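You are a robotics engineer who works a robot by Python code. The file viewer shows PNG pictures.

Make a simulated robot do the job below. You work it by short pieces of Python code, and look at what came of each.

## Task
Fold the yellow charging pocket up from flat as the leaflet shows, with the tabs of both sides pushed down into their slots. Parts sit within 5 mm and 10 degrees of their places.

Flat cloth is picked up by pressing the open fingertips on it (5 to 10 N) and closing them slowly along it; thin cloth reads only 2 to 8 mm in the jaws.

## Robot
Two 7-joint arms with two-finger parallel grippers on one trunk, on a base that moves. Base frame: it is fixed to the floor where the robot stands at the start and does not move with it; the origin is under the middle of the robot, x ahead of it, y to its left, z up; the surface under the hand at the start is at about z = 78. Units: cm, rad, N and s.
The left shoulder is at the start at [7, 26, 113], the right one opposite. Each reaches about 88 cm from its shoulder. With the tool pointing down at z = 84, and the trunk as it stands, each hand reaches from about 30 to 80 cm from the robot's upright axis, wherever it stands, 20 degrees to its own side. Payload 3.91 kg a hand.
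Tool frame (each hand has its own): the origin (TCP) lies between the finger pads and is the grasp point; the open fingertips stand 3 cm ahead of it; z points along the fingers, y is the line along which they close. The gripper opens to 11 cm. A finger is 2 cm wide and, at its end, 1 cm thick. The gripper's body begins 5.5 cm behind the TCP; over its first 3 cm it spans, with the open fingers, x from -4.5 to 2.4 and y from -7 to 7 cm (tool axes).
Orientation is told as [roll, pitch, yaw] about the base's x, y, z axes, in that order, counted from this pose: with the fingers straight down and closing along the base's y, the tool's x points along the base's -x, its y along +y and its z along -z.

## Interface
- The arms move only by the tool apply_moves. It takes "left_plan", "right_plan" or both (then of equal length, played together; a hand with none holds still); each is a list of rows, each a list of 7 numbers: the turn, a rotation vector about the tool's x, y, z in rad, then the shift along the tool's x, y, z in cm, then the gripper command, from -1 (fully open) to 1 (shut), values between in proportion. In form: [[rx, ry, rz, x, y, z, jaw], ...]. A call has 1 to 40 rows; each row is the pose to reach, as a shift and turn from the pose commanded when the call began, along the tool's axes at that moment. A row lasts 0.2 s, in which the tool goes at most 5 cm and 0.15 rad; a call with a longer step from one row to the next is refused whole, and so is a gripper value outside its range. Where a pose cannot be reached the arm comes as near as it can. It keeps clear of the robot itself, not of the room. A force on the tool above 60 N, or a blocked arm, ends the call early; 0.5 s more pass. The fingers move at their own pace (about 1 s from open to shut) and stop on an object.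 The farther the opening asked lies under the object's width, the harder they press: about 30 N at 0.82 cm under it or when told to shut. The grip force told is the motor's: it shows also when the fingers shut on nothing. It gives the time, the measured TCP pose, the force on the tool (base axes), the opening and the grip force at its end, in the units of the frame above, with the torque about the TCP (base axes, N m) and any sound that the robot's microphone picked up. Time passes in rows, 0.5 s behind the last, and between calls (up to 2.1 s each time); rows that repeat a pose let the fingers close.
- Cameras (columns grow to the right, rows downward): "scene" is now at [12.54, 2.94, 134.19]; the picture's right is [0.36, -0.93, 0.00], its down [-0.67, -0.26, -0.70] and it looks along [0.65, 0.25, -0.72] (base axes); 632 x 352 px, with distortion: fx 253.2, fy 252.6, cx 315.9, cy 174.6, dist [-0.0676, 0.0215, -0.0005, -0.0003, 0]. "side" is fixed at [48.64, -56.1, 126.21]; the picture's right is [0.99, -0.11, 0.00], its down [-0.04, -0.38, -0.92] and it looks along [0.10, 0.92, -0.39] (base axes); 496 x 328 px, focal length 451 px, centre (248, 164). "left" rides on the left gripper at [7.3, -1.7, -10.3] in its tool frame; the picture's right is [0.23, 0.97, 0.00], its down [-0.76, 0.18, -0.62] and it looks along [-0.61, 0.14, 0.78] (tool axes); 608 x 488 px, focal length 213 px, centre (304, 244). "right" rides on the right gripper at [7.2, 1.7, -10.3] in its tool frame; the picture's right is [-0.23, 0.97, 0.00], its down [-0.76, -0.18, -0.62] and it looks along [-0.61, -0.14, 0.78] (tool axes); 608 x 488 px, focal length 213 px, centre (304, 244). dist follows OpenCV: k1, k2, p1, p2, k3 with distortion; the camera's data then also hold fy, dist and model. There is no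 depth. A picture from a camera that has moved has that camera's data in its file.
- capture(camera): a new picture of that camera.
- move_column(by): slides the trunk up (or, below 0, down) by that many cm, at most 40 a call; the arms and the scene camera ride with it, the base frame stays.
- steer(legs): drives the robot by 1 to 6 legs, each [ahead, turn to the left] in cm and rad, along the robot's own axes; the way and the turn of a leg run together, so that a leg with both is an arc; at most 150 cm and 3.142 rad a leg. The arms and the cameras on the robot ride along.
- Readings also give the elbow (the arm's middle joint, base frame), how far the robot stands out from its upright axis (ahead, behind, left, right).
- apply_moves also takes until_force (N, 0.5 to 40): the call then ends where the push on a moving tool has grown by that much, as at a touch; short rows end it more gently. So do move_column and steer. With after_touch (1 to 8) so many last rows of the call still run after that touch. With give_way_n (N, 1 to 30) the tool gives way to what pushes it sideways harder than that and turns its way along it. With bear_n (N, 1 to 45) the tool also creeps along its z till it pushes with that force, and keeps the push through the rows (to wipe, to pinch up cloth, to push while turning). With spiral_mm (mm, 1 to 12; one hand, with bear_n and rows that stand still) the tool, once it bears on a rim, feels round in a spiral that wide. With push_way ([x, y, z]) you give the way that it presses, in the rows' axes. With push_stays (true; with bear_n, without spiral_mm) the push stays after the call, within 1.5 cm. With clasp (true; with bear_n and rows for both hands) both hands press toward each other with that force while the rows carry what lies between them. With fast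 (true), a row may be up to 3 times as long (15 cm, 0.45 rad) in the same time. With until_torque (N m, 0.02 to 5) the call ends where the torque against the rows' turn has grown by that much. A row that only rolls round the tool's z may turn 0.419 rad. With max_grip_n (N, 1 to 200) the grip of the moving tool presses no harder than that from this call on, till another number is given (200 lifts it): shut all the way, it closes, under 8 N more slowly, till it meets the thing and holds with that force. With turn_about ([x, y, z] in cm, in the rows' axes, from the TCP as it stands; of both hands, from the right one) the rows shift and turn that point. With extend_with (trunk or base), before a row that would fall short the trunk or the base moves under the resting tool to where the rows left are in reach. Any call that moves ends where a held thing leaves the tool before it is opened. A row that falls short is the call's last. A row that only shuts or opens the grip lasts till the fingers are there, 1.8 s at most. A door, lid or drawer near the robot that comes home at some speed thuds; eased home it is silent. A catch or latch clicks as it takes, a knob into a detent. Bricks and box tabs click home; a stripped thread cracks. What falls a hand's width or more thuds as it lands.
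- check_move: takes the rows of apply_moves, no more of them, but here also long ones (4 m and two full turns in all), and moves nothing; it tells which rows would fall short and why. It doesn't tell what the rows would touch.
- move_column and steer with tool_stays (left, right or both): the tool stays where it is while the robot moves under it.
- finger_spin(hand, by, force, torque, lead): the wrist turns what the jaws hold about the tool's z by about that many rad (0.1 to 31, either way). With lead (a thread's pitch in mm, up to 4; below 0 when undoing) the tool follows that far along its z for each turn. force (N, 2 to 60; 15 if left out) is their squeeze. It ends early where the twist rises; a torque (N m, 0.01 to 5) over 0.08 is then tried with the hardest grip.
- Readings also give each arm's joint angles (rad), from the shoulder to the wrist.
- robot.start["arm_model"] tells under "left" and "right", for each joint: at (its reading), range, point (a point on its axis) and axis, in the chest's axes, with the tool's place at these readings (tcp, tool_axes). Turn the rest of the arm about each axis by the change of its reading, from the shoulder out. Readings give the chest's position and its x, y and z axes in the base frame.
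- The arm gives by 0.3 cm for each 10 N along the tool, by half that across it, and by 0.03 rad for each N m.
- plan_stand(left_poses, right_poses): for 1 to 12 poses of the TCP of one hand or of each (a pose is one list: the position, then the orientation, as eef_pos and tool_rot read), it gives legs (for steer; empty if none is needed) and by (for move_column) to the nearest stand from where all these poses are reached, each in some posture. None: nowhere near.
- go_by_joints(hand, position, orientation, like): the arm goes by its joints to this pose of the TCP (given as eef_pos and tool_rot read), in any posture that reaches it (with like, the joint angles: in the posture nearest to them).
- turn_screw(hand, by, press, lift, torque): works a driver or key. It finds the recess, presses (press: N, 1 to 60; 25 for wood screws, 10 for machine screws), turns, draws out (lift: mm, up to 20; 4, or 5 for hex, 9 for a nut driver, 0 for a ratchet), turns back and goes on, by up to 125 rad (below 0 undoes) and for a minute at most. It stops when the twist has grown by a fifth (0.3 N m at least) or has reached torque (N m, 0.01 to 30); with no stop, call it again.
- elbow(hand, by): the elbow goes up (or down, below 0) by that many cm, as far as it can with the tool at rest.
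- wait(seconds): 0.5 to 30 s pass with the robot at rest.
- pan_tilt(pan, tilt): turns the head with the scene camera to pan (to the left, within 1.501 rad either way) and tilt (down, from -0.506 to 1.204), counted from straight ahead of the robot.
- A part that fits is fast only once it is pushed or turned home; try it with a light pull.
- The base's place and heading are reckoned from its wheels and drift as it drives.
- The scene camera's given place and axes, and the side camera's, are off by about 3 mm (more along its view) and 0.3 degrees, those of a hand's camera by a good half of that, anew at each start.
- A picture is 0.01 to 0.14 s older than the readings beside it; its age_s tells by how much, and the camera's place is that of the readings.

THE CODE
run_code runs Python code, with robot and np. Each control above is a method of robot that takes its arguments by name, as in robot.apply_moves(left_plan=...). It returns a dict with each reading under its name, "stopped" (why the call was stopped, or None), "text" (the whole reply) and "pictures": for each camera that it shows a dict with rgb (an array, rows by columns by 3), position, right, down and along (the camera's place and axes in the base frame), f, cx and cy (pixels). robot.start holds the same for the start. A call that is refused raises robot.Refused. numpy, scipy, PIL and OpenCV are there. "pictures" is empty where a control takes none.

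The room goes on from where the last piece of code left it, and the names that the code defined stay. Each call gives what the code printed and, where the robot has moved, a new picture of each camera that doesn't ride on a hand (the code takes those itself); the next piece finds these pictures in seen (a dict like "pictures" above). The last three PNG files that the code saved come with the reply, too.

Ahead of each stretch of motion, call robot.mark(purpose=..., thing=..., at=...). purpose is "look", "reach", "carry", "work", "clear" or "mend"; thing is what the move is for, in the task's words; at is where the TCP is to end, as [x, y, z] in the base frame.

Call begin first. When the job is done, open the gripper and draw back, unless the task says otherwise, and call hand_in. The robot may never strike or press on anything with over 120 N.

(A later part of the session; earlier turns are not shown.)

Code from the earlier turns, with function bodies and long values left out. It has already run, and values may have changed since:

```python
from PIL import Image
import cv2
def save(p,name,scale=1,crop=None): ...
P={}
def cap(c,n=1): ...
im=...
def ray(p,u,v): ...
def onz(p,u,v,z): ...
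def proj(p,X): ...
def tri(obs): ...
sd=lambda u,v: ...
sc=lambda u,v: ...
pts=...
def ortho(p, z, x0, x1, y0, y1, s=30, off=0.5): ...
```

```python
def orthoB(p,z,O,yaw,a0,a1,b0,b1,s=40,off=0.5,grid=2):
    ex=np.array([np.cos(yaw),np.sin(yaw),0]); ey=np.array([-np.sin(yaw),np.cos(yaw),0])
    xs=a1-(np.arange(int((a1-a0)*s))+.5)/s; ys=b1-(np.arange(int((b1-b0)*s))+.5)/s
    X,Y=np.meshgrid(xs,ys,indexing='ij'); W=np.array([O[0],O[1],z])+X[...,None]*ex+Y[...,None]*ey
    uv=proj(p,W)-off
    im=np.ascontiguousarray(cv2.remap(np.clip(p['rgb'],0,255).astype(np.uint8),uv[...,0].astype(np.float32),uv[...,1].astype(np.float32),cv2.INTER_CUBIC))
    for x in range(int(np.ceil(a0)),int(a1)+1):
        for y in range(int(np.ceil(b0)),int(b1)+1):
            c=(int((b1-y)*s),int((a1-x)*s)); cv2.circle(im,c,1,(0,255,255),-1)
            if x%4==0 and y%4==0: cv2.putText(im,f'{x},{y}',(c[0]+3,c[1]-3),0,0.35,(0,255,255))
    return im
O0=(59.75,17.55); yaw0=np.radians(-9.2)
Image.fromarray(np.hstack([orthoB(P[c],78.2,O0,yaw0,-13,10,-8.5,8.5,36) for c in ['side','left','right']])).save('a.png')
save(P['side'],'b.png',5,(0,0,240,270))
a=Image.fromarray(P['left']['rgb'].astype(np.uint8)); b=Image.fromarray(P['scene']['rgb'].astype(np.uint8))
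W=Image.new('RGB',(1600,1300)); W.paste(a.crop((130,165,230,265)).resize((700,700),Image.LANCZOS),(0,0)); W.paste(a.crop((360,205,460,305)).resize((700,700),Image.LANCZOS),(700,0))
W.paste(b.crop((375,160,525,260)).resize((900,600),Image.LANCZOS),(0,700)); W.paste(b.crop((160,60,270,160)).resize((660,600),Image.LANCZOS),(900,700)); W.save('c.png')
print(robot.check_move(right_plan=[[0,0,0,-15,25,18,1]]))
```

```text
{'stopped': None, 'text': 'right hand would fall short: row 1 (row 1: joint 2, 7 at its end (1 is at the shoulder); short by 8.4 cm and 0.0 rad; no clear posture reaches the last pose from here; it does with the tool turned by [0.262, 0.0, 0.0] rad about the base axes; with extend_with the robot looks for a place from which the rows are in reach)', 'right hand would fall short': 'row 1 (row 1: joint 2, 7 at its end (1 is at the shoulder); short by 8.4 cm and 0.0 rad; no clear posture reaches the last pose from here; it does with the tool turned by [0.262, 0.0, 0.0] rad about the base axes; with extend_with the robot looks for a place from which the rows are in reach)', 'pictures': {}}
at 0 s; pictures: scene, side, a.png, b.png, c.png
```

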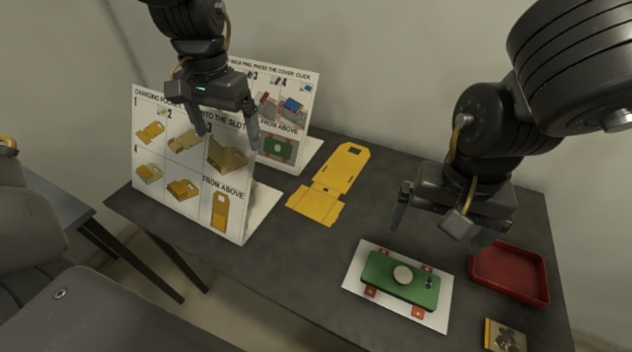

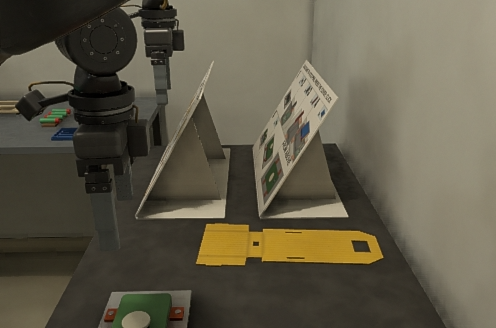

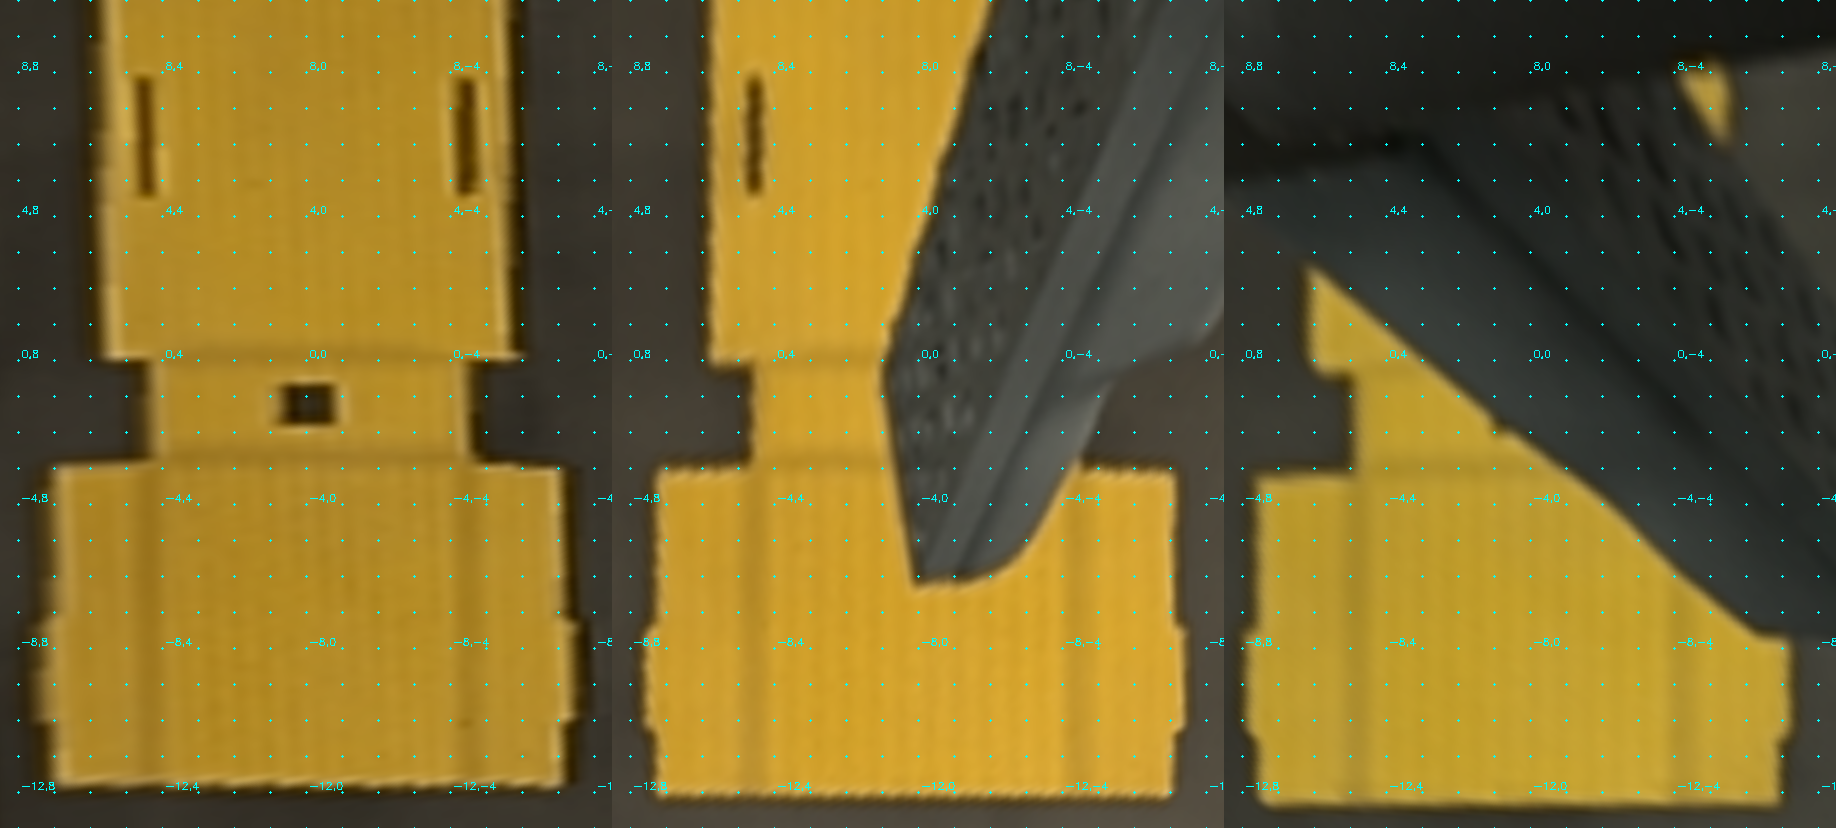

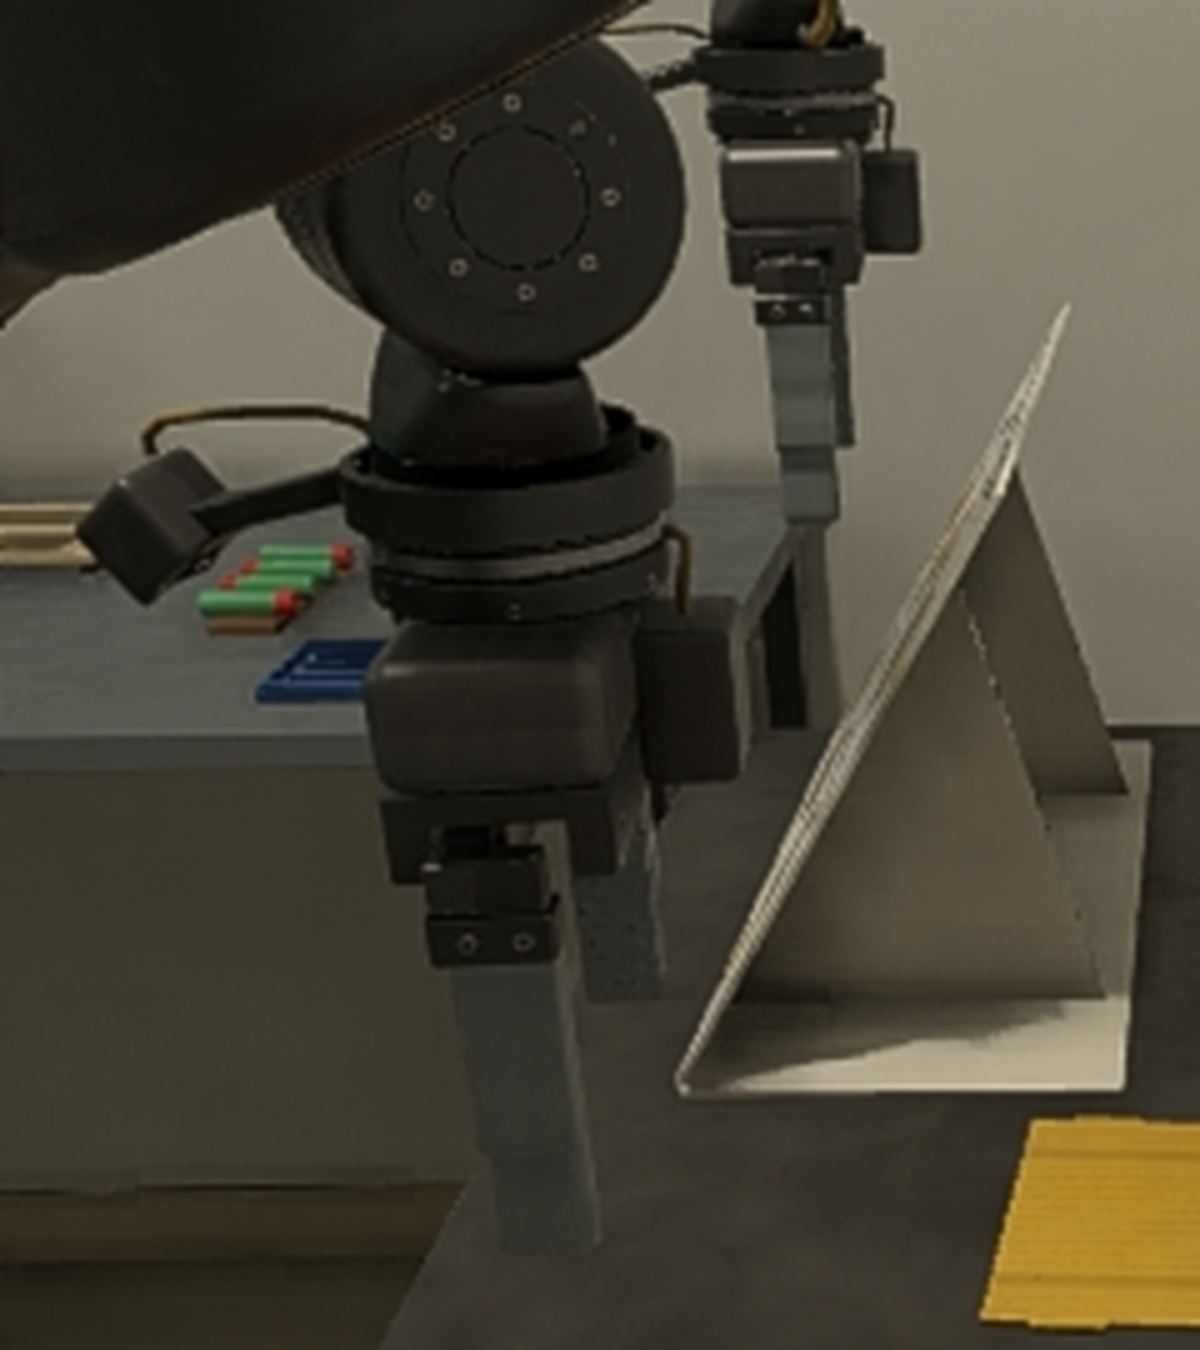

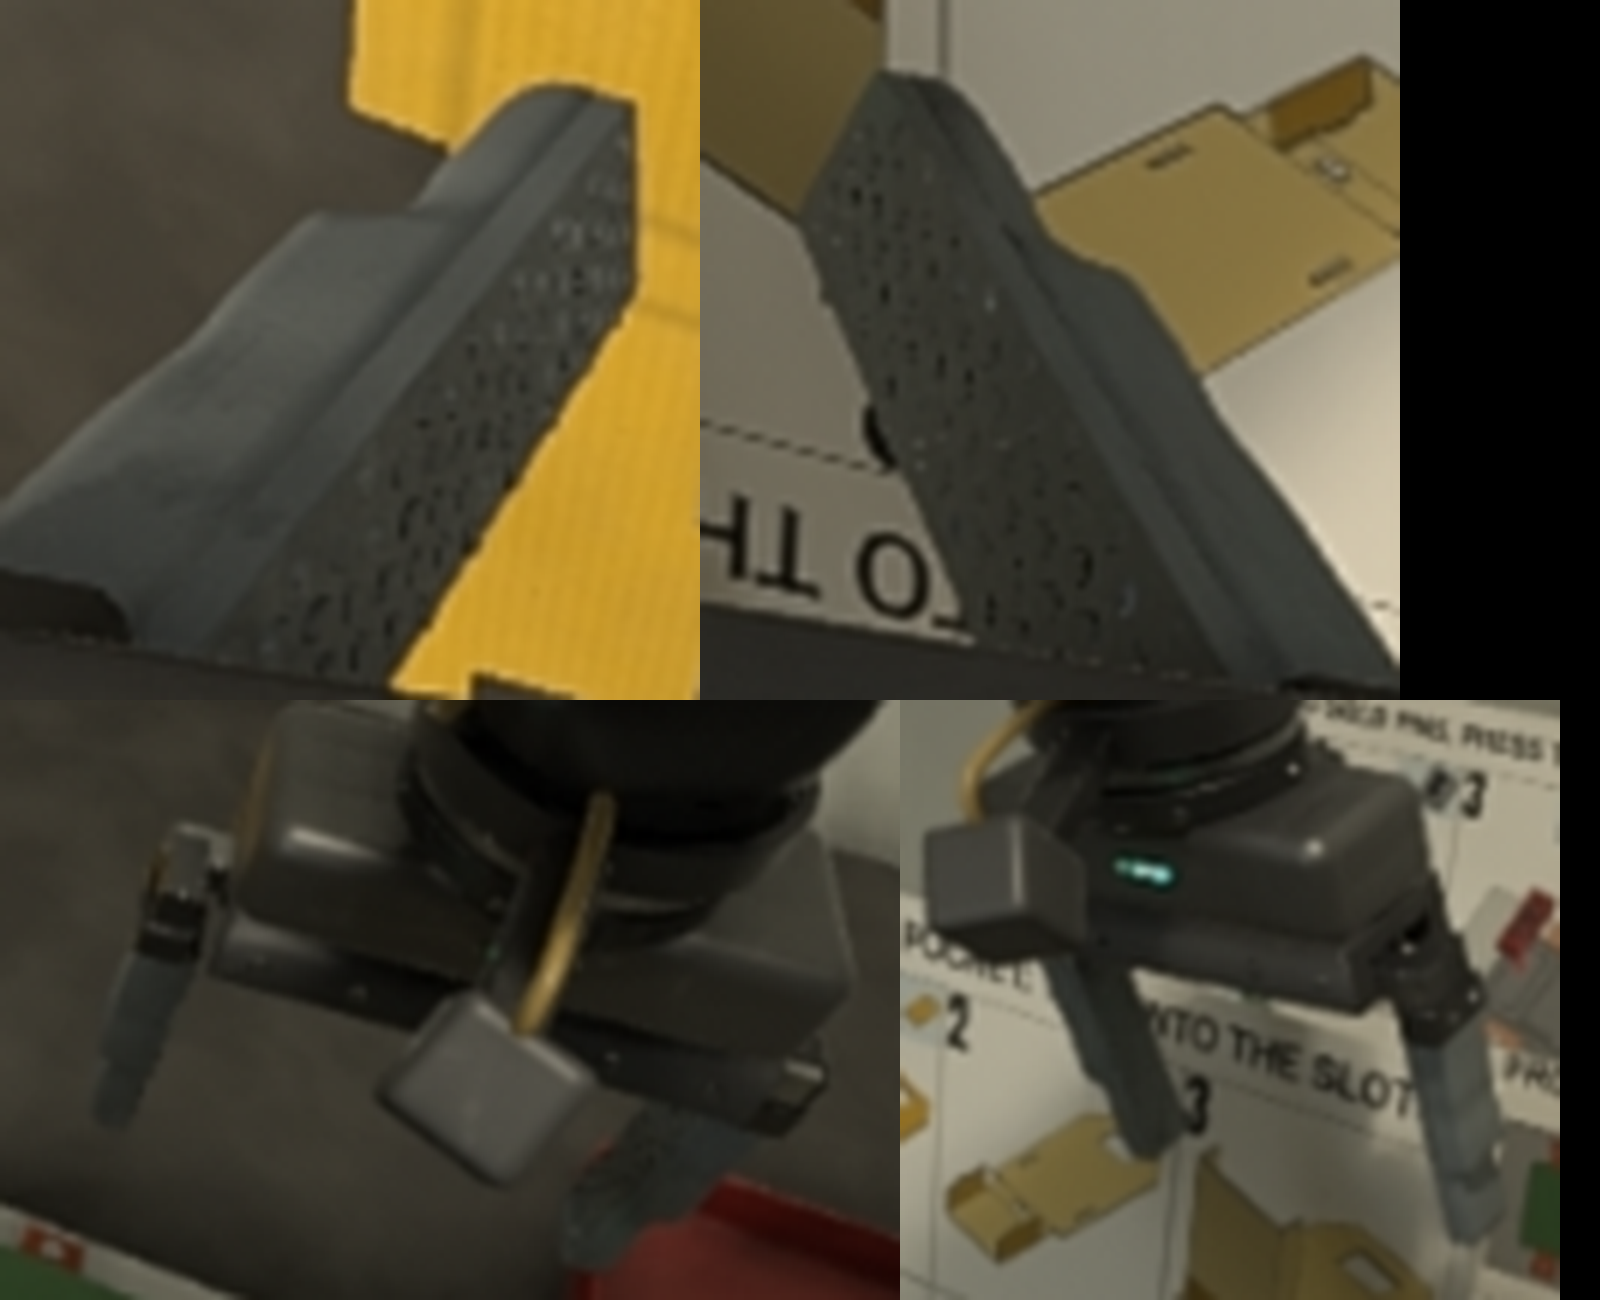

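```python
from scipy.spatial.transform import Rotation as Rot, Slerp
from scipy.optimize import least_squares
print('st2 top',tri([(P['scene'],319,73.4),(P['side'],339,97)]))
tl=tri([(P['scene'],132.4,84.2),(P['left'],582,348.5)]); print('st1 tl',tl)
br=tri([(P['scene'],241.5,246.5),(P['left'],308,65.5),(P['side'],135.5,218)]); print('st1 br',br)
bl=tri([(P['scene'],131.7,187),(P['left'],527,166)]); print('st1 bl',bl)
print('st1 tr',tl[0]+br[0]-bl[0])
AM=robot.start['arm_model']
def fk(h,q,chest=np.array([0.07,0.03,113.05])):
    m=AM[h]; R=np.eye(3); t=np.zeros(3); pts=[]
    for i in range(7):
        p=np.array(m['point'][i]); a=np.array(m['axis'][i]); a=a/np.linalg.norm(a)
        pts.append(R@p+t)
        th=q[i]-m['at'][i]; K=np.array([[0,-a[2],a[1]],[a[2],0,-a[0]],[-a[1],a[0],0]])
        Ri=np.eye(3)+np.sin(th)*K+(1-np.cos(th))*K@K
        t=R@(p-Ri@p)+t; R=R@Ri
    return R@np.array(m['tcp'])+t+chest, R@np.array(m['tool_axes']).T, np.array(pts)+chest
R0=np.diag([-1.,1,-1])
def Rx(d): return Rot.from_euler('x',d,degrees=True).as_matrix()
def Ry(d): return Rot.from_euler('y',d,degrees=True).as_matrix()
def Rz(d): return Rot.from_euler('z',d,degrees=True).as_matrix()
def ik(h,p,R,q0,dz=0,w=0.3):
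    lo,hi=np.array(AM[h]['range']).T; ch=np.array([0.07,0.03,113.05+dz])
    def f(q):
        a,B,_=fk(h,q,ch); return np.r_[a-p,30*Rot.from_matrix(B@R.T).as_rotvec(),w*(q-q0)]
    s=least_squares(f,np.clip(q0,lo+.011,hi-.011),bounds=(lo+.01,hi-.01),max_nfev=60)
    return s.x,np.linalg.norm(s.fun[:6]),fk(h,s.x,ch)[2]
S1=[br[0],bl[0],tl[0]]
g=np.linspace(0,1,25)
stand_pts=np.array([br[0]+a*(bl[0]-br[0])+b*(tl[0]-bl[0]) for a in g for b in g])
stand_pts=np.r_[stand_pts,stand_pts+np.array([60.8,27.6,78])-br[0]]
def clear(pts,tcp):
    ch=np.r_[pts[1:],[tcp]]; s=np.concatenate([np.linspace(ch[i],ch[i+1],8) for i in range(len(ch)-1)])
    return np.min(np.linalg.norm(s[:,None]-stand_pts[None],axis=2))
for O,yw in [((56,9),-30),((58,6),-35),((58,4),-55)]:
  for dz in [0,12]:
    print('--',O,yw,dz); B=lambda v:np.array([O[0],O[1],78])+Rz(yw)@np.array(v)
    q=np.array(AM['left']['at'])
    for tip,pit in [((-9,2,1),-25),((-9,0,1),-40),((-6,0,6),0),((-4,0,8),20),((0,0,9),45),((-4,0,8),0),((-4,0,7),-40),((-4,0,7),-65),((6,0,1),10)]:
        R=Rz(yw)@Ry(pit)@R0; p=B(tip)-3*R[:,2]
        q,e,pt=ik('left',p,R,q,dz); print(pit,round(e,2),q,'elb',pt[3],'clr',round(clear(pt,p),1))
```

```text
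st2 top (array([ 75.64,  26.59, 104.48]), [0.017479353044238585, 0.017479353044257042])
st1 tl (array([ 52.01,  69.05, 105.43]), [0.16766057662861034, 0.16766057662860062])
st1 br (array([33.85, 30.87, 78.  ]), [0.12559332751779803, 0.35172034364531085, 0.26079523976642])
st1 bl (array([38.2 , 73.44, 77.96]), [0.22719605934434822, 0.22719605934433496])
st1 tr [ 47.66  26.48 105.47]
-- (56, 9) -30 0
-25 0.01 [ 1.69  0.54 -2.04  2.18 -0.94 -0.52  2.56] elb [ 40.83  43.17 115.61] clr 6.3
-40 0.01 [ 1.53  0.63 -2.    2.31 -0.76 -0.91  2.38] elb [ 39.21  46.03 110.37] clr 7.3
0 0.01 [ 1.79  0.28 -1.91  1.77 -1.26  0.15  2.53] elb [ 43.57  33.54 120.24] clr 12.2
20 0.01 [ 1.83 -0.04 -2.12  1.21 -1.45  0.65  2.15] elb [ 43.94  21.97 121.07] clr 16.2
45 8.94 [ 1.83 -0.31 -2.56  0.97 -1.46  1.13  1.92] elb [ 42.08  13.   119.74] clr 19.8
0 0.01 [ 1.96  0.19 -2.13  1.72 -1.04  0.31  2.56] elb [ 42.56  30.41 125.75] clr 16.1
-40 0.01 [ 1.81  0.49 -2.11  2.24 -0.75 -0.71  2.57] elb [ 41.05  41.6  119.62] clr 8.7
-65 0.05 [ 1.1   0.8  -1.82  2.3   0.41 -1.    1.06] elb [32.16 51.02 99.41] clr 7.0
10 0.04 [ 1.74 -0.26 -2.55  0.86 -0.95  0.86  2.28] elb [ 43.07  14.55 116.54] clr 16.9
-- (56, 9) -30 12
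-25 0.01 [ 1.45  0.5  -2.19  1.96 -0.62 -0.65  2.27] elb [ 41.02  41.97 119.29] clr 5.5
-40 0.01 [ 1.3   0.6  -2.25  2.05 -0.05 -0.92  1.78] elb [ 37.89  45.45 114.43] clr 7.0
0 0.01 [ 1.67  0.18 -2.2   1.66 -0.96  0.05  2.51] elb [ 44.71  30.41 126.98] clr 14.8
20 0.01 [ 1.67 -0.11 -2.38  1.15 -1.12  0.65  2.28] elb [ 44.43  19.57 126.68] clr 19.7
45 9.29 [ 1.57 -0.32 -2.56  0.76 -1.46  0.98  1.89] elb [ 42.45  12.59 122.35] clr 19.8
0 0.01 [ 1.69  0.16 -2.16  1.6  -1.    0.1   2.48] elb [ 44.74  29.58 127.94] clr 16.2
-40 0.01 [ 1.5   0.5  -2.2   2.05 -0.38 -0.84  2.15] elb [ 41.2   42.1  120.92] clr 7.3
-65 0.02 [ 1.03  0.66 -2.15  2.    0.83 -0.77  0.94] elb [ 33.2   47.02 107.27] clr 8.5
10 0.98 [ 1.39 -0.33 -2.56  0.45 -1.05  0.77  2.05] elb [ 41.29  12.2  116.25] clr 18.8
-- (58, 6) -35 0
-25 0.01 [ 1.7   0.49 -2.05  2.07 -0.86 -0.43  2.41] elb [ 41.62  41.43 116.04] clr 5.1
-40 0.0 [ 1.55  0.6  -2.02  2.21 -0.63 -0.79  2.21] elb [ 39.86  45.04 111.15] clr 5.4
0 0.01 [ 1.81  0.19 -1.96  1.64 -1.21  0.21  2.4 ] elb [ 43.97  30.19 120.88] clr 13.4
20 0.02 [ 1.87 -0.21 -2.35  1.05 -1.32  0.86  2.05] elb [ 42.66  16.   121.6 ] clr 19.8
45 10.9 [ 1.83 -0.37 -2.56  0.92 -1.46  1.1   1.86] elb [ 41.29  10.91 119.39] clr 21.7
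0 0.01 [ 1.93  0.1  -2.13  1.58 -1.05  0.36  2.43] elb [ 43.07  27.33 124.99] clr 17.1
-40 0.01 [ 1.79  0.47 -2.08  2.13 -0.67 -0.61  2.41] elb [ 41.55  40.66 119.12] clr 7.5
-65 0.03 [ 1.31  0.72 -1.99  2.2   0.3  -0.9   1.3 ] elb [ 35.92  48.94 103.96] clr 4.4
10 1.29 [ 1.63 -0.38 -2.56  0.55 -1.14  0.92  2.  ] elb [ 41.63  10.36 112.64] clr 18.7
-- (58, 6) -35 12
-25 0.01 [ 1.48  0.44 -2.2   1.86 -0.58 -0.54  2.18] elb [ 42.09  39.72 119.91] clr 4.5
-40 0.01 [ 1.34  0.54 -2.25  1.96 -0.1  -0.8   1.8 ] elb [ 39.45  43.35 115.5 ] clr 5.3
0 0.01 [ 1.66  0.11 -2.19  1.52 -0.96  0.11  2.39] elb [ 44.96  27.53 126.5 ] clr 16.7
20 0.02 [ 1.66 -0.26 -2.54  0.96 -1.05  0.82  2.19] elb [ 43.22  14.5  125.75] clr 21.0
45 11.31 [ 1.57 -0.37 -2.56  0.71 -1.46  0.94  1.84] elb [ 41.64  10.63 122.32] clr 22.1
0 0.01 [ 1.68  0.08 -2.16  1.46 -1.01  0.17  2.35] elb [ 44.94  26.46 127.35] clr 18.6
-40 0.01 [ 1.51  0.46 -2.18  1.95 -0.36 -0.72  2.08] elb [ 41.97  40.37 121.05] clr 6.3
-65 0.01 [ 1.13  0.6  -2.19  1.92  0.68 -0.71  1.11] elb [ 35.84  45.26 109.48] clr 5.9
10 3.07 [ 1.39 -0.37 -2.56  0.42 -1.03  0.75  2.01] elb [ 40.66  10.66 116.38] clr 20.4
-- (58, 4) -55 0
-25 0.01 [ 1.71  0.53 -2.08  1.9  -0.7  -0.18  1.91] elb [ 40.96  42.79 116.33] clr 2.1
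-40 0.0 [ 1.58  0.69 -2.06  2.04 -0.42 -0.37  1.7 ] elb [ 37.91  48.12 111.86] clr 0.8
0 0.01 [ 1.87  0.13 -2.09  1.58 -1.09  0.29  2.05] elb [ 43.67  28.25 122.82] clr 14.9
20 0.01 [ 1.91 -0.3  -2.47  1.06 -1.21  0.87  1.81] elb [ 41.4   12.88 122.46] clr 21.8
45 11.18 [ 1.86 -0.39 -2.52  0.98 -1.46  0.92  1.62] elb [ 40.67   9.93 120.25] clr 23.0
0 0.01 [ 1.92  0.07 -2.12  1.51 -1.07  0.38  2.05] elb [ 43.26  26.12 124.46] clr 17.3
-40 0.01 [ 1.73  0.57 -2.02  1.99 -0.53 -0.29  1.89] elb [ 40.2   44.14 116.87] clr 3.9
-65 0.01 [ 1.4   0.78 -1.98  2.04  0.08 -0.36  1.35] elb [ 35.37  50.57 106.97] clr 0.5
10 1.84 [ 1.73 -0.39 -2.56  0.79 -0.95  0.84  1.93] elb [ 41.35  10.   115.89] clr 20.5
-- (58, 4) -55 12
-25 0.01 [ 1.5   0.45 -2.22  1.7  -0.47 -0.25  1.75] elb [ 41.94  40.32 120.62] clr 2.6
-40 0.0 [ 1.37  0.6  -2.21  1.81 -0.12 -0.36  1.49] elb [ 38.67  45.27 116.61] clr 0.6
0 0.01 [ 1.67  0.07 -2.24  1.46 -0.92  0.17  2.02] elb [ 44.97  26.12 126.92] clr 17.4
20 0.02 [ 1.64 -0.34 -2.56  0.89 -1.13  0.76  1.83] elb [ 42.22  11.73 124.91] clr 21.8
45 11.65 [ 1.59 -0.39 -2.51  0.8  -1.46  0.73  1.62] elb [ 41.36   9.89 123.2 ] clr 24.6
0 0.01 [ 1.66  0.05 -2.14  1.38 -1.03  0.19  1.97] elb [ 44.97  25.3  126.79] clr 18.9
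-40 0.01 [ 1.45  0.54 -2.07  1.82 -0.33 -0.36  1.64] elb [ 40.54  43.05 119.57] clr 3.2
-65 0.01 [ 1.15  0.68 -2.04  1.78  0.3  -0.23  1.17] elb [ 34.98  47.69 111.21] clr 0.8
10 3.39 [ 1.45 -0.39 -2.56  0.6  -0.94  0.67  1.85] elb [ 40.83  10.   118.45] clr 22.1
at 0 s; pictures: none, as the robot has not moved
```

```python
g=np.linspace(0,1,25)
b0=np.array([33.85,30.8,78]); 
stand_pts=np.array([b0+a*np.array([4.3,42.5,0])+b*np.array([14.8,-1.5,26.7]) for a in g for b in g])
stand_pts=np.r_[stand_pts,stand_pts+np.array([60.8,27.8,78])-b0]
def ikw(h,p,R,q0,dz,hd,bx=0):
    H=Rz(hd); t=np.array([bx,0,0])
    q,e,pt=ik(h,H.T@(p-t),H.T@R,q0,dz); return q,e,pt@H.T+t
for O,yw,dz,hd in [((50,14),-12,15,0),((50,14),-12,15,18),((50,14),-12,5,18),((50,14),-12,0,18)]:
    print('--',O,yw,dz,hd); B=lambda v,O=O,yw=yw:np.array([O[0],O[1],78])+Rz(yw)@np.array(v)
    q=np.array(AM['left']['at'])
    for tip,pit in [((-9,2,1),-25),((-9,0,1),-40),((-6,0,6),0),((-4,0,8),20),((0,0,9),45),((-4,0,8),0),((2,0,7),-40),((2,0,7),-65),((6,0,1),20)]:
        R=Rz(yw)@Ry(pit)@R0; p=B(tip)-3*R[:,2]
        q,e,pt=ikw('left',p,R,q,dz,hd); print(pit,round(e,2),q,'elb',pt[3],'clr',round(clear(pt,p),1))
    q=np.array(AM['right']['at'])
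    for OO,y2,tip,lean in [(O0,-9,(1.5,0,0),25),(O,yw,(1.5,0,0),25),(O,yw,(14,0,0),45)]:
        R=Rz(y2)@Rx(lean)@Rz(-90)@R0; p=B(tip,OO,y2)-3*R[:,2]
        q,e,pt=ikw('right',p,R,q,dz,hd); print('R',lean,round(e,2),q,'elb',pt[3],'wr',pt[5],'clr',round(clear(pt,p),1))
```

```text
-- (50, 14) -12 15 0
-25 0.01 [ 1.32  0.46 -2.21  2.12 -0.83 -0.99  2.8 ] elb [ 40.51  40.64 117.65] clr 11.7
-40 0.39 [ 1.36  0.2  -2.56  2.14 -0.59 -1.37  2.99] elb [ 43.08  32.03 117.71] clr 12.2
0 0.01 [ 1.68  0.21 -2.37  1.91 -0.8  -0.13  2.96] elb [ 44.5   31.9  130.11] clr 14.4
20 0.01 [ 1.69  0.1  -2.38  1.53 -0.9   0.48  2.77] elb [ 44.92  27.52 130.26] clr 16.2
45 4.23 [ 1.48 -0.19 -2.56  0.75 -1.46  1.09  2.06] elb [ 43.48  17.12 122.15] clr 19.1
0 0.01 [ 1.64  0.28 -2.17  1.86 -0.99 -0.1   2.89] elb [ 44.13  34.16 128.69] clr 14.6
-40 0.01 [ 1.51  0.34 -2.31  2.03 -0.64 -1.04  2.77] elb [ 43.3   36.41 123.65] clr 12.4
-65 2.53 [ 1.41  0.12 -2.56  2.   -0.55 -1.63  2.99] elb [ 43.95  28.83 119.58] clr 12.6
20 0.29 [ 1.36 -0.2  -2.56  0.54 -1.09  0.85  2.27] elb [ 42.36  16.69 117.7 ] clr 16.1
R 25 2.0 [ 1.27 -0.39 -2.38  0.51 -0.43  0.47 -1.6 ] elb [ 39.    -9.59 115.74] wr [58.27  6.52 98.3 ] clr 11.7
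R 25 0.01 [ 1.39 -0.21 -2.3   1.17 -0.43  0.03 -1.43] elb [ 42.64 -15.8  119.62] wr [49.54  4.6  97.94] clr 18.3
R 45 0.01 [ 1.2  -0.12 -2.27  0.65 -0.06  0.43 -1.67] elb [ 41.07 -19.23 112.63] wr [60.45 -4.13 93.56] clr 18.6
-- (50, 14) -12 15 18
-25 0.01 [ 1.38  0.15 -2.21  1.88 -0.74 -0.76  2.6 ] elb [ 32.7   41.25 119.24] clr 11.7
-40 0.01 [ 1.37  0.09 -2.46  1.96 -0.25 -1.11  2.41] elb [ 33.07  39.52 118.1 ] clr 13.5
0 0.01 [ 1.64 -0.13 -2.27  1.57 -0.86  0.07  2.75] elb [ 36.33  31.67 128.65] clr 14.4
20 0.01 [ 1.63 -0.38 -2.49  1.06 -0.93  0.77  2.54] elb [ 36.39  22.68 127.75] clr 16.2
45 10.74 [ 1.59 -0.39 -2.56  0.89 -1.1   1.07  2.33] elb [ 36.29  22.31 125.99] clr 13.8
0 0.01 [ 1.7  -0.16 -2.3   1.53 -0.82  0.16  2.75] elb [ 36.38  30.35 130.74] clr 14.6
-40 0.01 [ 1.6  -0.08 -2.42  1.76 -0.44 -0.77  2.69] elb [ 35.96  33.91 126.89] clr 14.2
-65 0.03 [ 1.25  0.08 -2.56  1.72  0.88 -1.1   1.44] elb [ 31.63  39.16 113.74] clr 12.3
20 7.21 [ 1.44 -0.39 -2.56  0.7  -0.87  0.76  2.4 ] elb [ 35.63  22.09 120.89] clr 15.4
R 25 0.01 [ 1.14  0.15 -1.56  0.93 -0.86 -0.13 -2.02] elb [ 48.31 -14.35 112.33] wr [59.77  8.13 97.94] clr 11.7
R 25 0.0 [ 1.05  0.34 -1.55  1.49 -0.87 -0.45 -1.74] elb [ 47.97 -21.82 109.72] wr [49.54  4.6  97.94] clr 18.3
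R 45 0.01 [ 0.98  0.47 -1.51  1.18 -0.47  0.   -2.15] elb [ 47.13 -26.96 108.74] wr [60.46 -4.13 93.56] clr 18.6
-- (50, 14) -12 5 18
-25 0.01 [ 1.57  0.16 -2.06  2.1  -1.02 -0.66  2.88] elb [ 33.62  41.67 116.66] clr 11.7
-40 0.0 [ 1.48  0.11 -2.12  2.19 -1.03 -1.09  2.98] elb [ 33.91  40.12 113.02] clr 13.5
0 0.01 [ 1.65  0.01 -1.86  1.67 -1.27  0.05  2.71] elb [ 35.45  36.04 120.34] clr 14.4
20 0.01 [ 1.71 -0.27 -2.08  1.07 -1.42  0.62  2.31] elb [ 36.45  25.73 121.51] clr 16.2
45 9.65 [ 1.81 -0.39 -2.56  1.04 -1.02  1.24  2.43] elb [ 35.9   22.18 123.75] clr 14.8
0 0.01 [ 1.96 -0.15 -2.27  1.67 -0.78  0.31  2.85] elb [ 34.5   30.32 130.12] clr 14.6
-40 0.01 [ 1.86 -0.08 -2.34  1.94 -0.59 -0.67  2.9 ] elb [ 35.08  33.41 126.61] clr 14.2
-65 0.1 [ 1.56  0.06 -2.56  2.    0.65 -1.25  1.72] elb [ 34.43  39.29 114.96] clr 11.3
20 5.62 [ 1.65 -0.39 -2.51  0.84 -0.92  0.88  2.44] elb [ 36.33  22.21 118.21] clr 14.8
R 25 0.0 [ 1.3   0.23 -1.53  1.19 -1.01 -0.15 -1.81] elb [ 50.93 -16.65 108.22] wr [59.78  8.13 97.94] clr 11.7
R 25 0.0 [ 1.24  0.37 -1.53  1.7  -1.08 -0.4  -1.46] elb [ 50.84 -21.99 106.32] wr [49.54  4.6  97.94] clr 18.3
R 45 0.0 [ 1.13  0.57 -1.47  1.45 -0.61 -0.1  -1.97] elb [ 49.25 -29.94 104.07] wr [60.46 -4.13 93.56] clr 18.6
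-- (50, 14) -12 0 18
-25 0.01 [ 1.67  0.16 -1.98  2.18 -1.12 -0.57  2.99] elb [ 33.51  41.78 115.61] clr 11.7
-40 1.36 [ 1.32  0.24 -1.71  2.26 -1.46 -1.    2.99] elb [ 31.33  43.77 103.52] clr 13.0
0 0.01 [ 1.66  0.03 -1.68  1.69 -1.46  0.08  2.71] elb [ 35.18  36.85 116.13] clr 14.2
20 0.02 [ 1.81 -0.26 -2.05  1.12 -1.46  0.7   2.31] elb [ 35.93  25.91 120.22] clr 16.2
45 9.41 [ 1.93 -0.39 -2.56  1.1  -0.95  1.32  2.49] elb [ 35.07  21.91 122.59] clr 15.4
0 0.01 [ 2.09 -0.14 -2.27  1.71 -0.74  0.41  2.89] elb [ 32.7   29.91 129.61] clr 14.6
-40 0.01 [ 2.   -0.08 -2.32  2.01 -0.6  -0.58  2.98] elb [ 33.58  32.68 126.81] clr 14.2
-65 0.05 [ 1.88 -0.13 -2.56  2.11 -0.17 -1.28  2.76] elb [ 35.29  31.73 121.82] clr 13.9
20 5.13 [ 1.76 -0.39 -2.51  0.9  -0.91  0.95  2.47] elb [ 36.12  22.13 116.99] clr 14.6
R 25 0.0 [ 1.39  0.25 -1.52  1.27 -1.09 -0.12 -1.72] elb [ 51.73 -17.13 106.42] wr [59.78  8.13 97.94] clr 11.7
R 25 0.0 [ 1.34  0.37 -1.51  1.78 -1.16 -0.34 -1.33] elb [ 51.83 -21.81 104.98] wr [49.54  4.6  97.94] clr 18.3
R 45 0.0 [ 1.21  0.6  -1.45  1.54 -0.69 -0.11 -1.87] elb [ 50.09 -30.74 101.89] wr [60.46 -4.13 93.56] clr 18.6
at 0 s; pictures: none, as the robot has not moved
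```

```python
O0=(59.78,17.75); yw0=-9.2
for O,yw,dz,hd in [((51,13),-20,10,0),((51,13),-20,6,0)]:
    print('--',O,yw,dz,hd); B=lambda v,O=O,yw=yw:np.array([O[0],O[1],78])+Rz(yw)@np.array(v)
    q=np.array(AM['left']['at'])
    for tip,pit in [((-8,-2,.5),-28),((-8,2,.5),-28),((-9,0,1),-42),((-6,0,6),0),((-4,0,8),20),((-2,0,9),35),((-4,0,8),0),((2,0,7),-40),((2,0,7),-65),((5,0,5),-25),((6,0,1),20)]:
        R=Rz(yw)@Ry(pit)@R0; p=B(tip)-3*R[:,2]
        q,e,pt=ikw('left',p,R,q,dz,hd); print(pit,round(e,2),q,'elb',pt[3],'clr',round(clear(pt,p),1))
    q=np.array(AM['right']['at'])
    for OO,y2,tip,lean in [(O0,-9,(1,0,0),28),(O,yw,(1,0,0),28),(O,yw,(14,0,0),40)]:
        R=Rz(y2)@Rx(lean)@Rz(-90)@R0; p=B(tip,OO,y2)-3*R[:,2]
        q,e,pt=ikw('right',p,R,q,dz,hd); print('R',lean,round(e,2),q,'elb',pt[3],'wr',pt[5],'clr',round(clear(pt,p),1))
def Rof(rpy): return Rot.from_euler('xyz',rpy).as_matrix()@R0
last=robot.start
def meas(h,r=None):
    r=r or last; return np.array(r[h+'_eef_pos'],float),Rof(r[h+'_tool_rot'])
CMD={h:[*meas(h),11.0] for h in ['left','right']}
def jaw(w): return float(np.clip(1-2*w/11.0,-1,1))
def rows(h,path):
    p0,Rr,_=CMD[h]
    return [[*map(float,Rot.from_matrix(Rr.T@R).as_rotvec()),*map(float,Rr.T@(p-p0)),jaw(w)] for p,R,w in path]
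def interp(h,wps,v=3.5,om=0.12,n=None,ease=True):
    wps=[tuple(CMD[h])]+list(wps); L=[0]
    for a,b in zip(wps,wps[1:]):
        L.append(L[-1]+max(np.linalg.norm(b[0]-a[0])/v,Rot.from_matrix(a[1].T@b[1]).magnitude()/om,1e-3))
    L=np.array(L); n=n or int(np.ceil(L[-1]))+(2 if ease else 0)
    w=np.ones(n)
    if ease and n>4: w[0]=w[-1]=.35; w[1]=w[-2]=.7
    s=np.minimum(np.cumsum(w)/w.sum()*L[-1],L[-1]); sl=Slerp(L,Rot.from_matrix([a[1] for a in wps]))
    return [(np.array([np.interp(t,L,[a[0][k] for a in wps]) for k in range(3)]),sl(t).as_matrix(),np.interp(t,L,[a[2] for a in wps])) for t in s]
def show(r,hs=('left','right')):
    print('t',r['time'],'stopped:',r['stopped'])
    for h in hs: print(' ',h,r[h+'_eef_pos'],r[h+'_tool_rot'],'F',r[h+'_wrist_force'],'T',r[h+'_wrist_torque'],'w',r[h+'_width'],'g',r[h+'_grip_force'],'q',r[h+'_joint angles'],'elb',r[h+'_elbow'])
    for k in r:
        if k not in robot.start: print('  *',k,r[k])
def go(left=None,right=None,quiet=False,**kw):
    global last
    a={}
    if left: a['left_plan']=rows('left',left)
    if right: a['right_plan']=rows('right',right)
    r=robot.apply_moves(**a,**kw); last=r
    for h,pa in (('left',left),('right',right)):
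        if pa:
            CMD[h]=list(pa[-1])
            if r['stopped'] or 'bear_n' in kw: CMD[h][0],CMD[h][1]=meas(h)
    if not quiet: show(r,[h for h,pa in (('left',left),('right',right)) if pa])
    return r
def chk(left=None,right=None):
    a={}
    if left: a['left_plan']=rows('left',left)
    if right: a['right_plan']=rows('right',right)
    print(robot.check_move(**a)['text'])
```

```text
-- (51, 13) -20 10 0
-28 0.01 [ 1.39  0.4  -2.14  2.19 -0.95 -0.97  2.83] elb [ 42.06  38.4  115.12] clr 10.6
-28 0.01 [ 1.39  0.57 -2.13  2.18 -0.79 -0.93  2.56] elb [ 39.52  44.16 115.42] clr 10.3
-42 0.11 [ 0.98  0.75 -2.09  2.26  0.49 -1.21  1.19] elb [ 30.69  49.84 105.29] clr 12.1
0 6.77 [ 0.2  -0.05 -0.28  1.95  0.01 -2.   -0.07] elb [17.4  23.16 86.65] clr 13.9
20 13.56 [ 0.52 -0.14 -0.27  1.31 -0.   -2.   -0.05] elb [28.34 20.07 92.2 ] clr 13.5
35 7.36 [ 1.15 -0.35 -0.47  0.04  0.89 -2.   -0.89] elb [ 40.16  11.62 111.33] clr 19.1
0 15.36 [ 1.22 -0.39 -0.01  0.04  1.46 -1.48 -1.4 ] elb [ 40.92  11.59 113.8 ] clr 16.9
-40 0.03 [ 0.34  0.13 -0.78  2.06  1.46 -1.59 -0.96] elb [21.56 28.8  88.09] clr 13.7
-65 0.02 [ 0.23  0.55 -0.99  2.09  0.46 -0.85  0.4 ] elb [16.36 43.68 90.76] clr 12.8
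-25 0.01 [ 0.32 -0.03 -0.42  1.86  0.4  -1.75 -0.3 ] elb [21.74 23.66 88.13] clr 14.8
20 1.74 [ 0.79 -0.21 -0.25  0.84  0.05 -2.   -0.09] elb [35.33 17.43 99.23] clr 14.7
R 28 0.07 [ 1.29 -0.39 -2.05  0.44 -0.7   0.4  -1.9 ] elb [ 39.28  -9.02 112.36] wr [59.09  7.35 97.44] clr 11.6
R 28 0.01 [ 1.34 -0.04 -1.93  1.35 -0.69 -0.22 -1.48] elb [ 43.51 -21.68 113.39] wr [48.42  2.96 97.42] clr 19.1
R 40 0.0 [ 1.29  0.05 -1.95  1.   -0.41  0.12 -1.76] elb [ 43.23 -25.04 111.6 ] wr [59.31 -5.08 94.86] clr 21.3
-- (51, 13) -20 6 0
-28 0.28 [ 1.35  0.44 -1.9   2.28 -1.29 -0.91  2.99] elb [ 41.38  39.65 110.25] clr 9.8
-28 0.01 [ 1.33  0.61 -1.85  2.27 -1.18 -0.89  2.75] elb [ 38.65  45.15 110.28] clr 10.2
-42 0.1 [ 0.95  0.7  -1.57  2.37 -1.07 -1.29  2.42] elb [ 32.23  48.16 101.24] clr 12.1
0 0.01 [ 1.51  0.4  -1.69  1.96 -1.46 -0.1   2.78] elb [ 42.97  38.08 116.66] clr 11.6
20 0.01 [ 1.66  0.19 -1.92  1.51 -1.46  0.39  2.49] elb [ 44.7   30.36 121.26] clr 15.4
35 0.02 [ 1.71 -0.16 -2.44  1.01 -1.46  0.99  2.09] elb [ 44.05  18.04 122.01] clr 19.2
0 0.01 [ 1.82  0.3  -2.1   1.94 -1.06  0.07  2.81] elb [ 43.2   34.73 126.76] clr 15.0
-40 0.01 [ 1.66  0.43 -2.13  2.17 -0.82 -0.88  2.73] elb [ 42.52  39.48 120.48] clr 11.3
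-65 2.86 [ 1.66  0.13 -2.56  2.22 -0.57 -1.56  2.99] elb [ 44.88  29.07 119.98] clr 12.1
-25 0.01 [ 1.86  0.2  -2.42  1.92 -0.6  -0.38  2.8 ] elb [ 43.66  31.38 127.58] clr 14.4
20 0.05 [ 1.6  -0.21 -2.56  0.82 -1.07  0.89  2.3 ] elb [ 43.8   16.63 117.59] clr 17.7
R 28 0.03 [ 1.33 -0.33 -1.76  0.54 -0.89  0.22 -2.05] elb [ 40.71 -10.79 110.28] wr [59.12  7.37 97.43] clr 11.6
R 28 0.01 [ 1.28  0.01 -1.67  1.4  -0.92 -0.31 -1.55] elb [ 43.29 -23.27 108.07] wr [48.42  2.96 97.42] clr 19.1
R 40 0.0 [ 1.27  0.11 -1.68  1.08 -0.63  0.01 -1.9 ] elb [ 43.18 -26.97 107.43] wr [59.31 -5.08 94.86] clr 21.3
at 0 s; pictures: none, as the robot has not moved
```

```python
ZT=78.0
BL={'O':np.array([59.78,17.75,ZT]),'yw':-9.2}
def W(v,b=None):
    b=b or BL; return b['O']+np.asarray(v,float)@Rz(b['yw']).T
def toB(p,b=None):
    b=b or BL; return (np.asarray(p,float)-b['O'])@Rz(b['yw'])
def holdpose(x,z,lean=28,y=0,b=None,w=11):
    b=b or BL; R=Rz(b['yw'])@Rx(lean)@Rz(-90)@R0
    return (W((x,y,z),b)-R@np.array([-1,0,3.]),R,w)
pre=holdpose(1,1.6)
p0,Rr,_=CMD['right']; sl=Slerp([0,1],Rot.from_matrix([Rr,pre[1]]))
ctl=pre[0]+np.array([-3,-3,10])
wp=[((1-t)**2*p0+2*t*(1-t)*ctl+t*t*pre[0],sl(min(1,t*1.1)).as_matrix(),11) for t in np.linspace(0.05,1,20)]
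pa=interp('right',wp); print(len(pa))
t=robot.check_move(right_plan=rows('right',pa)+rows('right',[holdpose(1,-0.3)]))['text']; print(t)
if 'short' not in t:
    robot.mark(purpose='reach',thing='yellow charging pocket',at=list(map(float,holdpose(1,0.25)[0])))
    go(right=pa)
    save(cap('right',3),'a.png',2)
```

```text
18
every row is in reach
t 4.2 stopped: None
  right [60.54, 17.15, 82.8] [0.001, 0.49, -1.725] F [-0.3, -0.2, 0.9] T [0.0, 0.01, 0.0] w 11.01 g 0.1 q [1.51, -0.284, -1.784, 0.75, -0.922, 0.26, -1.852] elb [42.41, -12.34, 110.17]
  * right joints allow a turn about the tool's z of [5.411, -1.92]
at 4 s; pictures: scene, side, a.png
```

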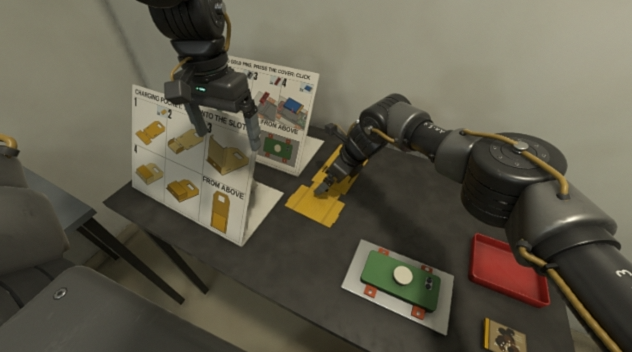

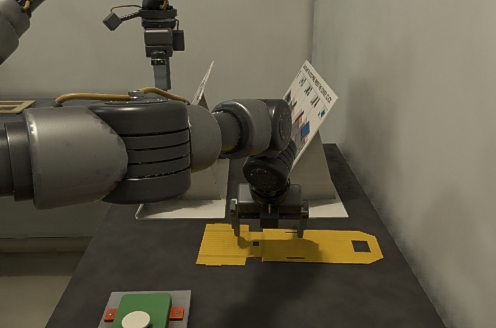

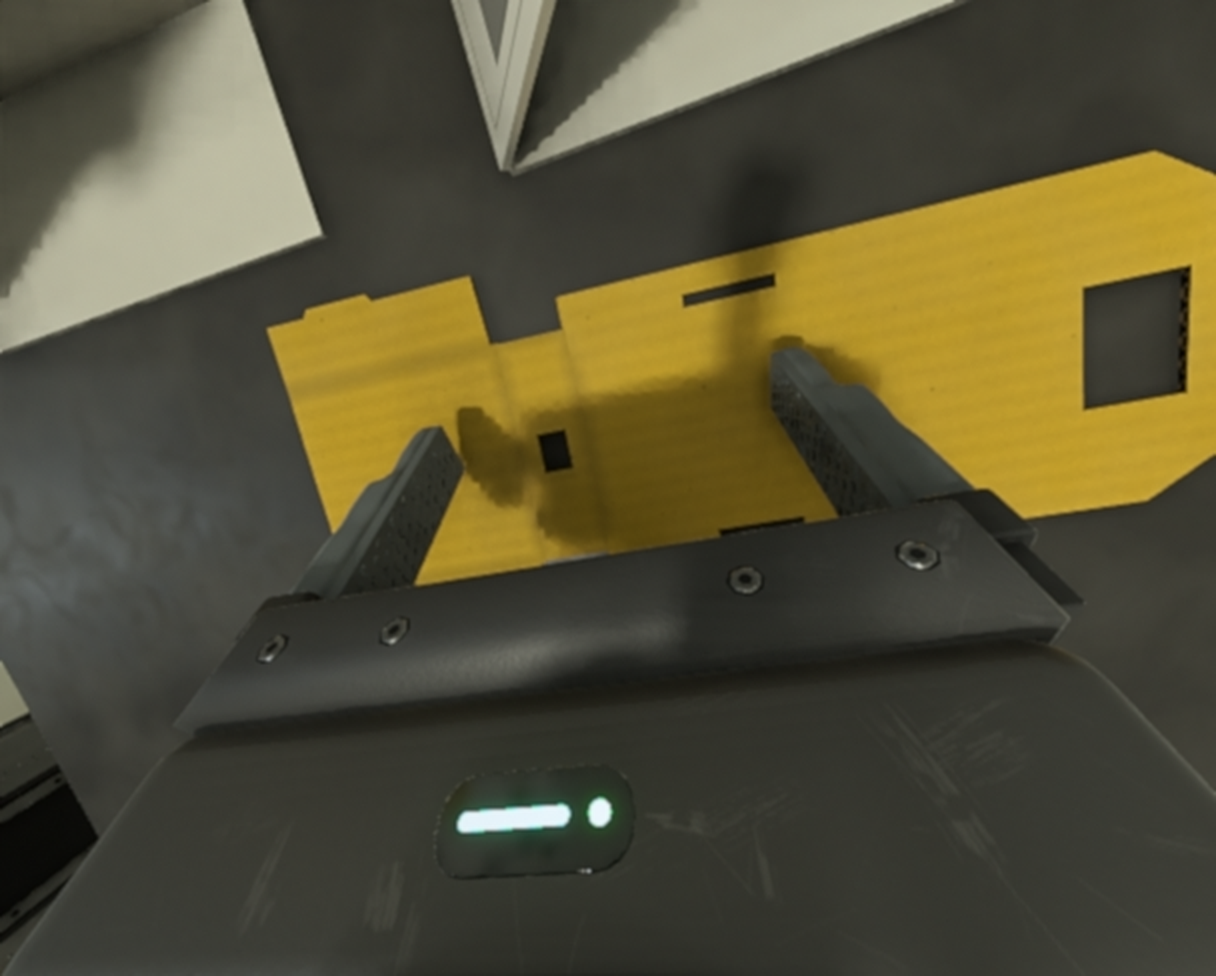

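```python
PR1=cap('right',4)
r=go(right=[holdpose(1,z) for z in [1.2,.8,.6,.45,.3,.2,.1,0,-.1,-.2,-.3]],until_force=4)
def lowR():
    p,R=meas('right'); return toB(p+R@np.array([-1,0,3.]))
print(lowR())
PR2=cap('right',4)
Image.fromarray(np.rot90(orthoB(PR1,78.3,BL['O'],np.radians(BL['yw']),-13,23,-8.5,8.5,45),-1).copy()).save('a.png')
save(PR1,'b.png',8,(520,115,608,215))
```

```text
t 6.4 stopped: stopped in row 9 (right hand): the force on the tool changed by as much as was asked; the commanded pose now lies on the row's line, as far along as the tool got
  right [60.46, 17.13, 81.37] [0.0, 0.489, -1.733] F [-0.1, -0.4, 0.9] T [-0.01, 0.03, 0.04] w 11.01 g 0.0 q [1.485, -0.293, -1.799, 0.726, -0.904, 0.258, -1.857] elb [42.28, -12.27, 109.36]
  * right joints allow a turn about the tool's z of [5.236, -1.92]
  * stopped in row 9 (right hand) the force on the tool changed by as much as was asked; the commanded pose now lies on the row's line, as far along as the tool got
[0.77 0.02 0.25]
at 6 s; pictures: scene, side, a.png, b.png
```

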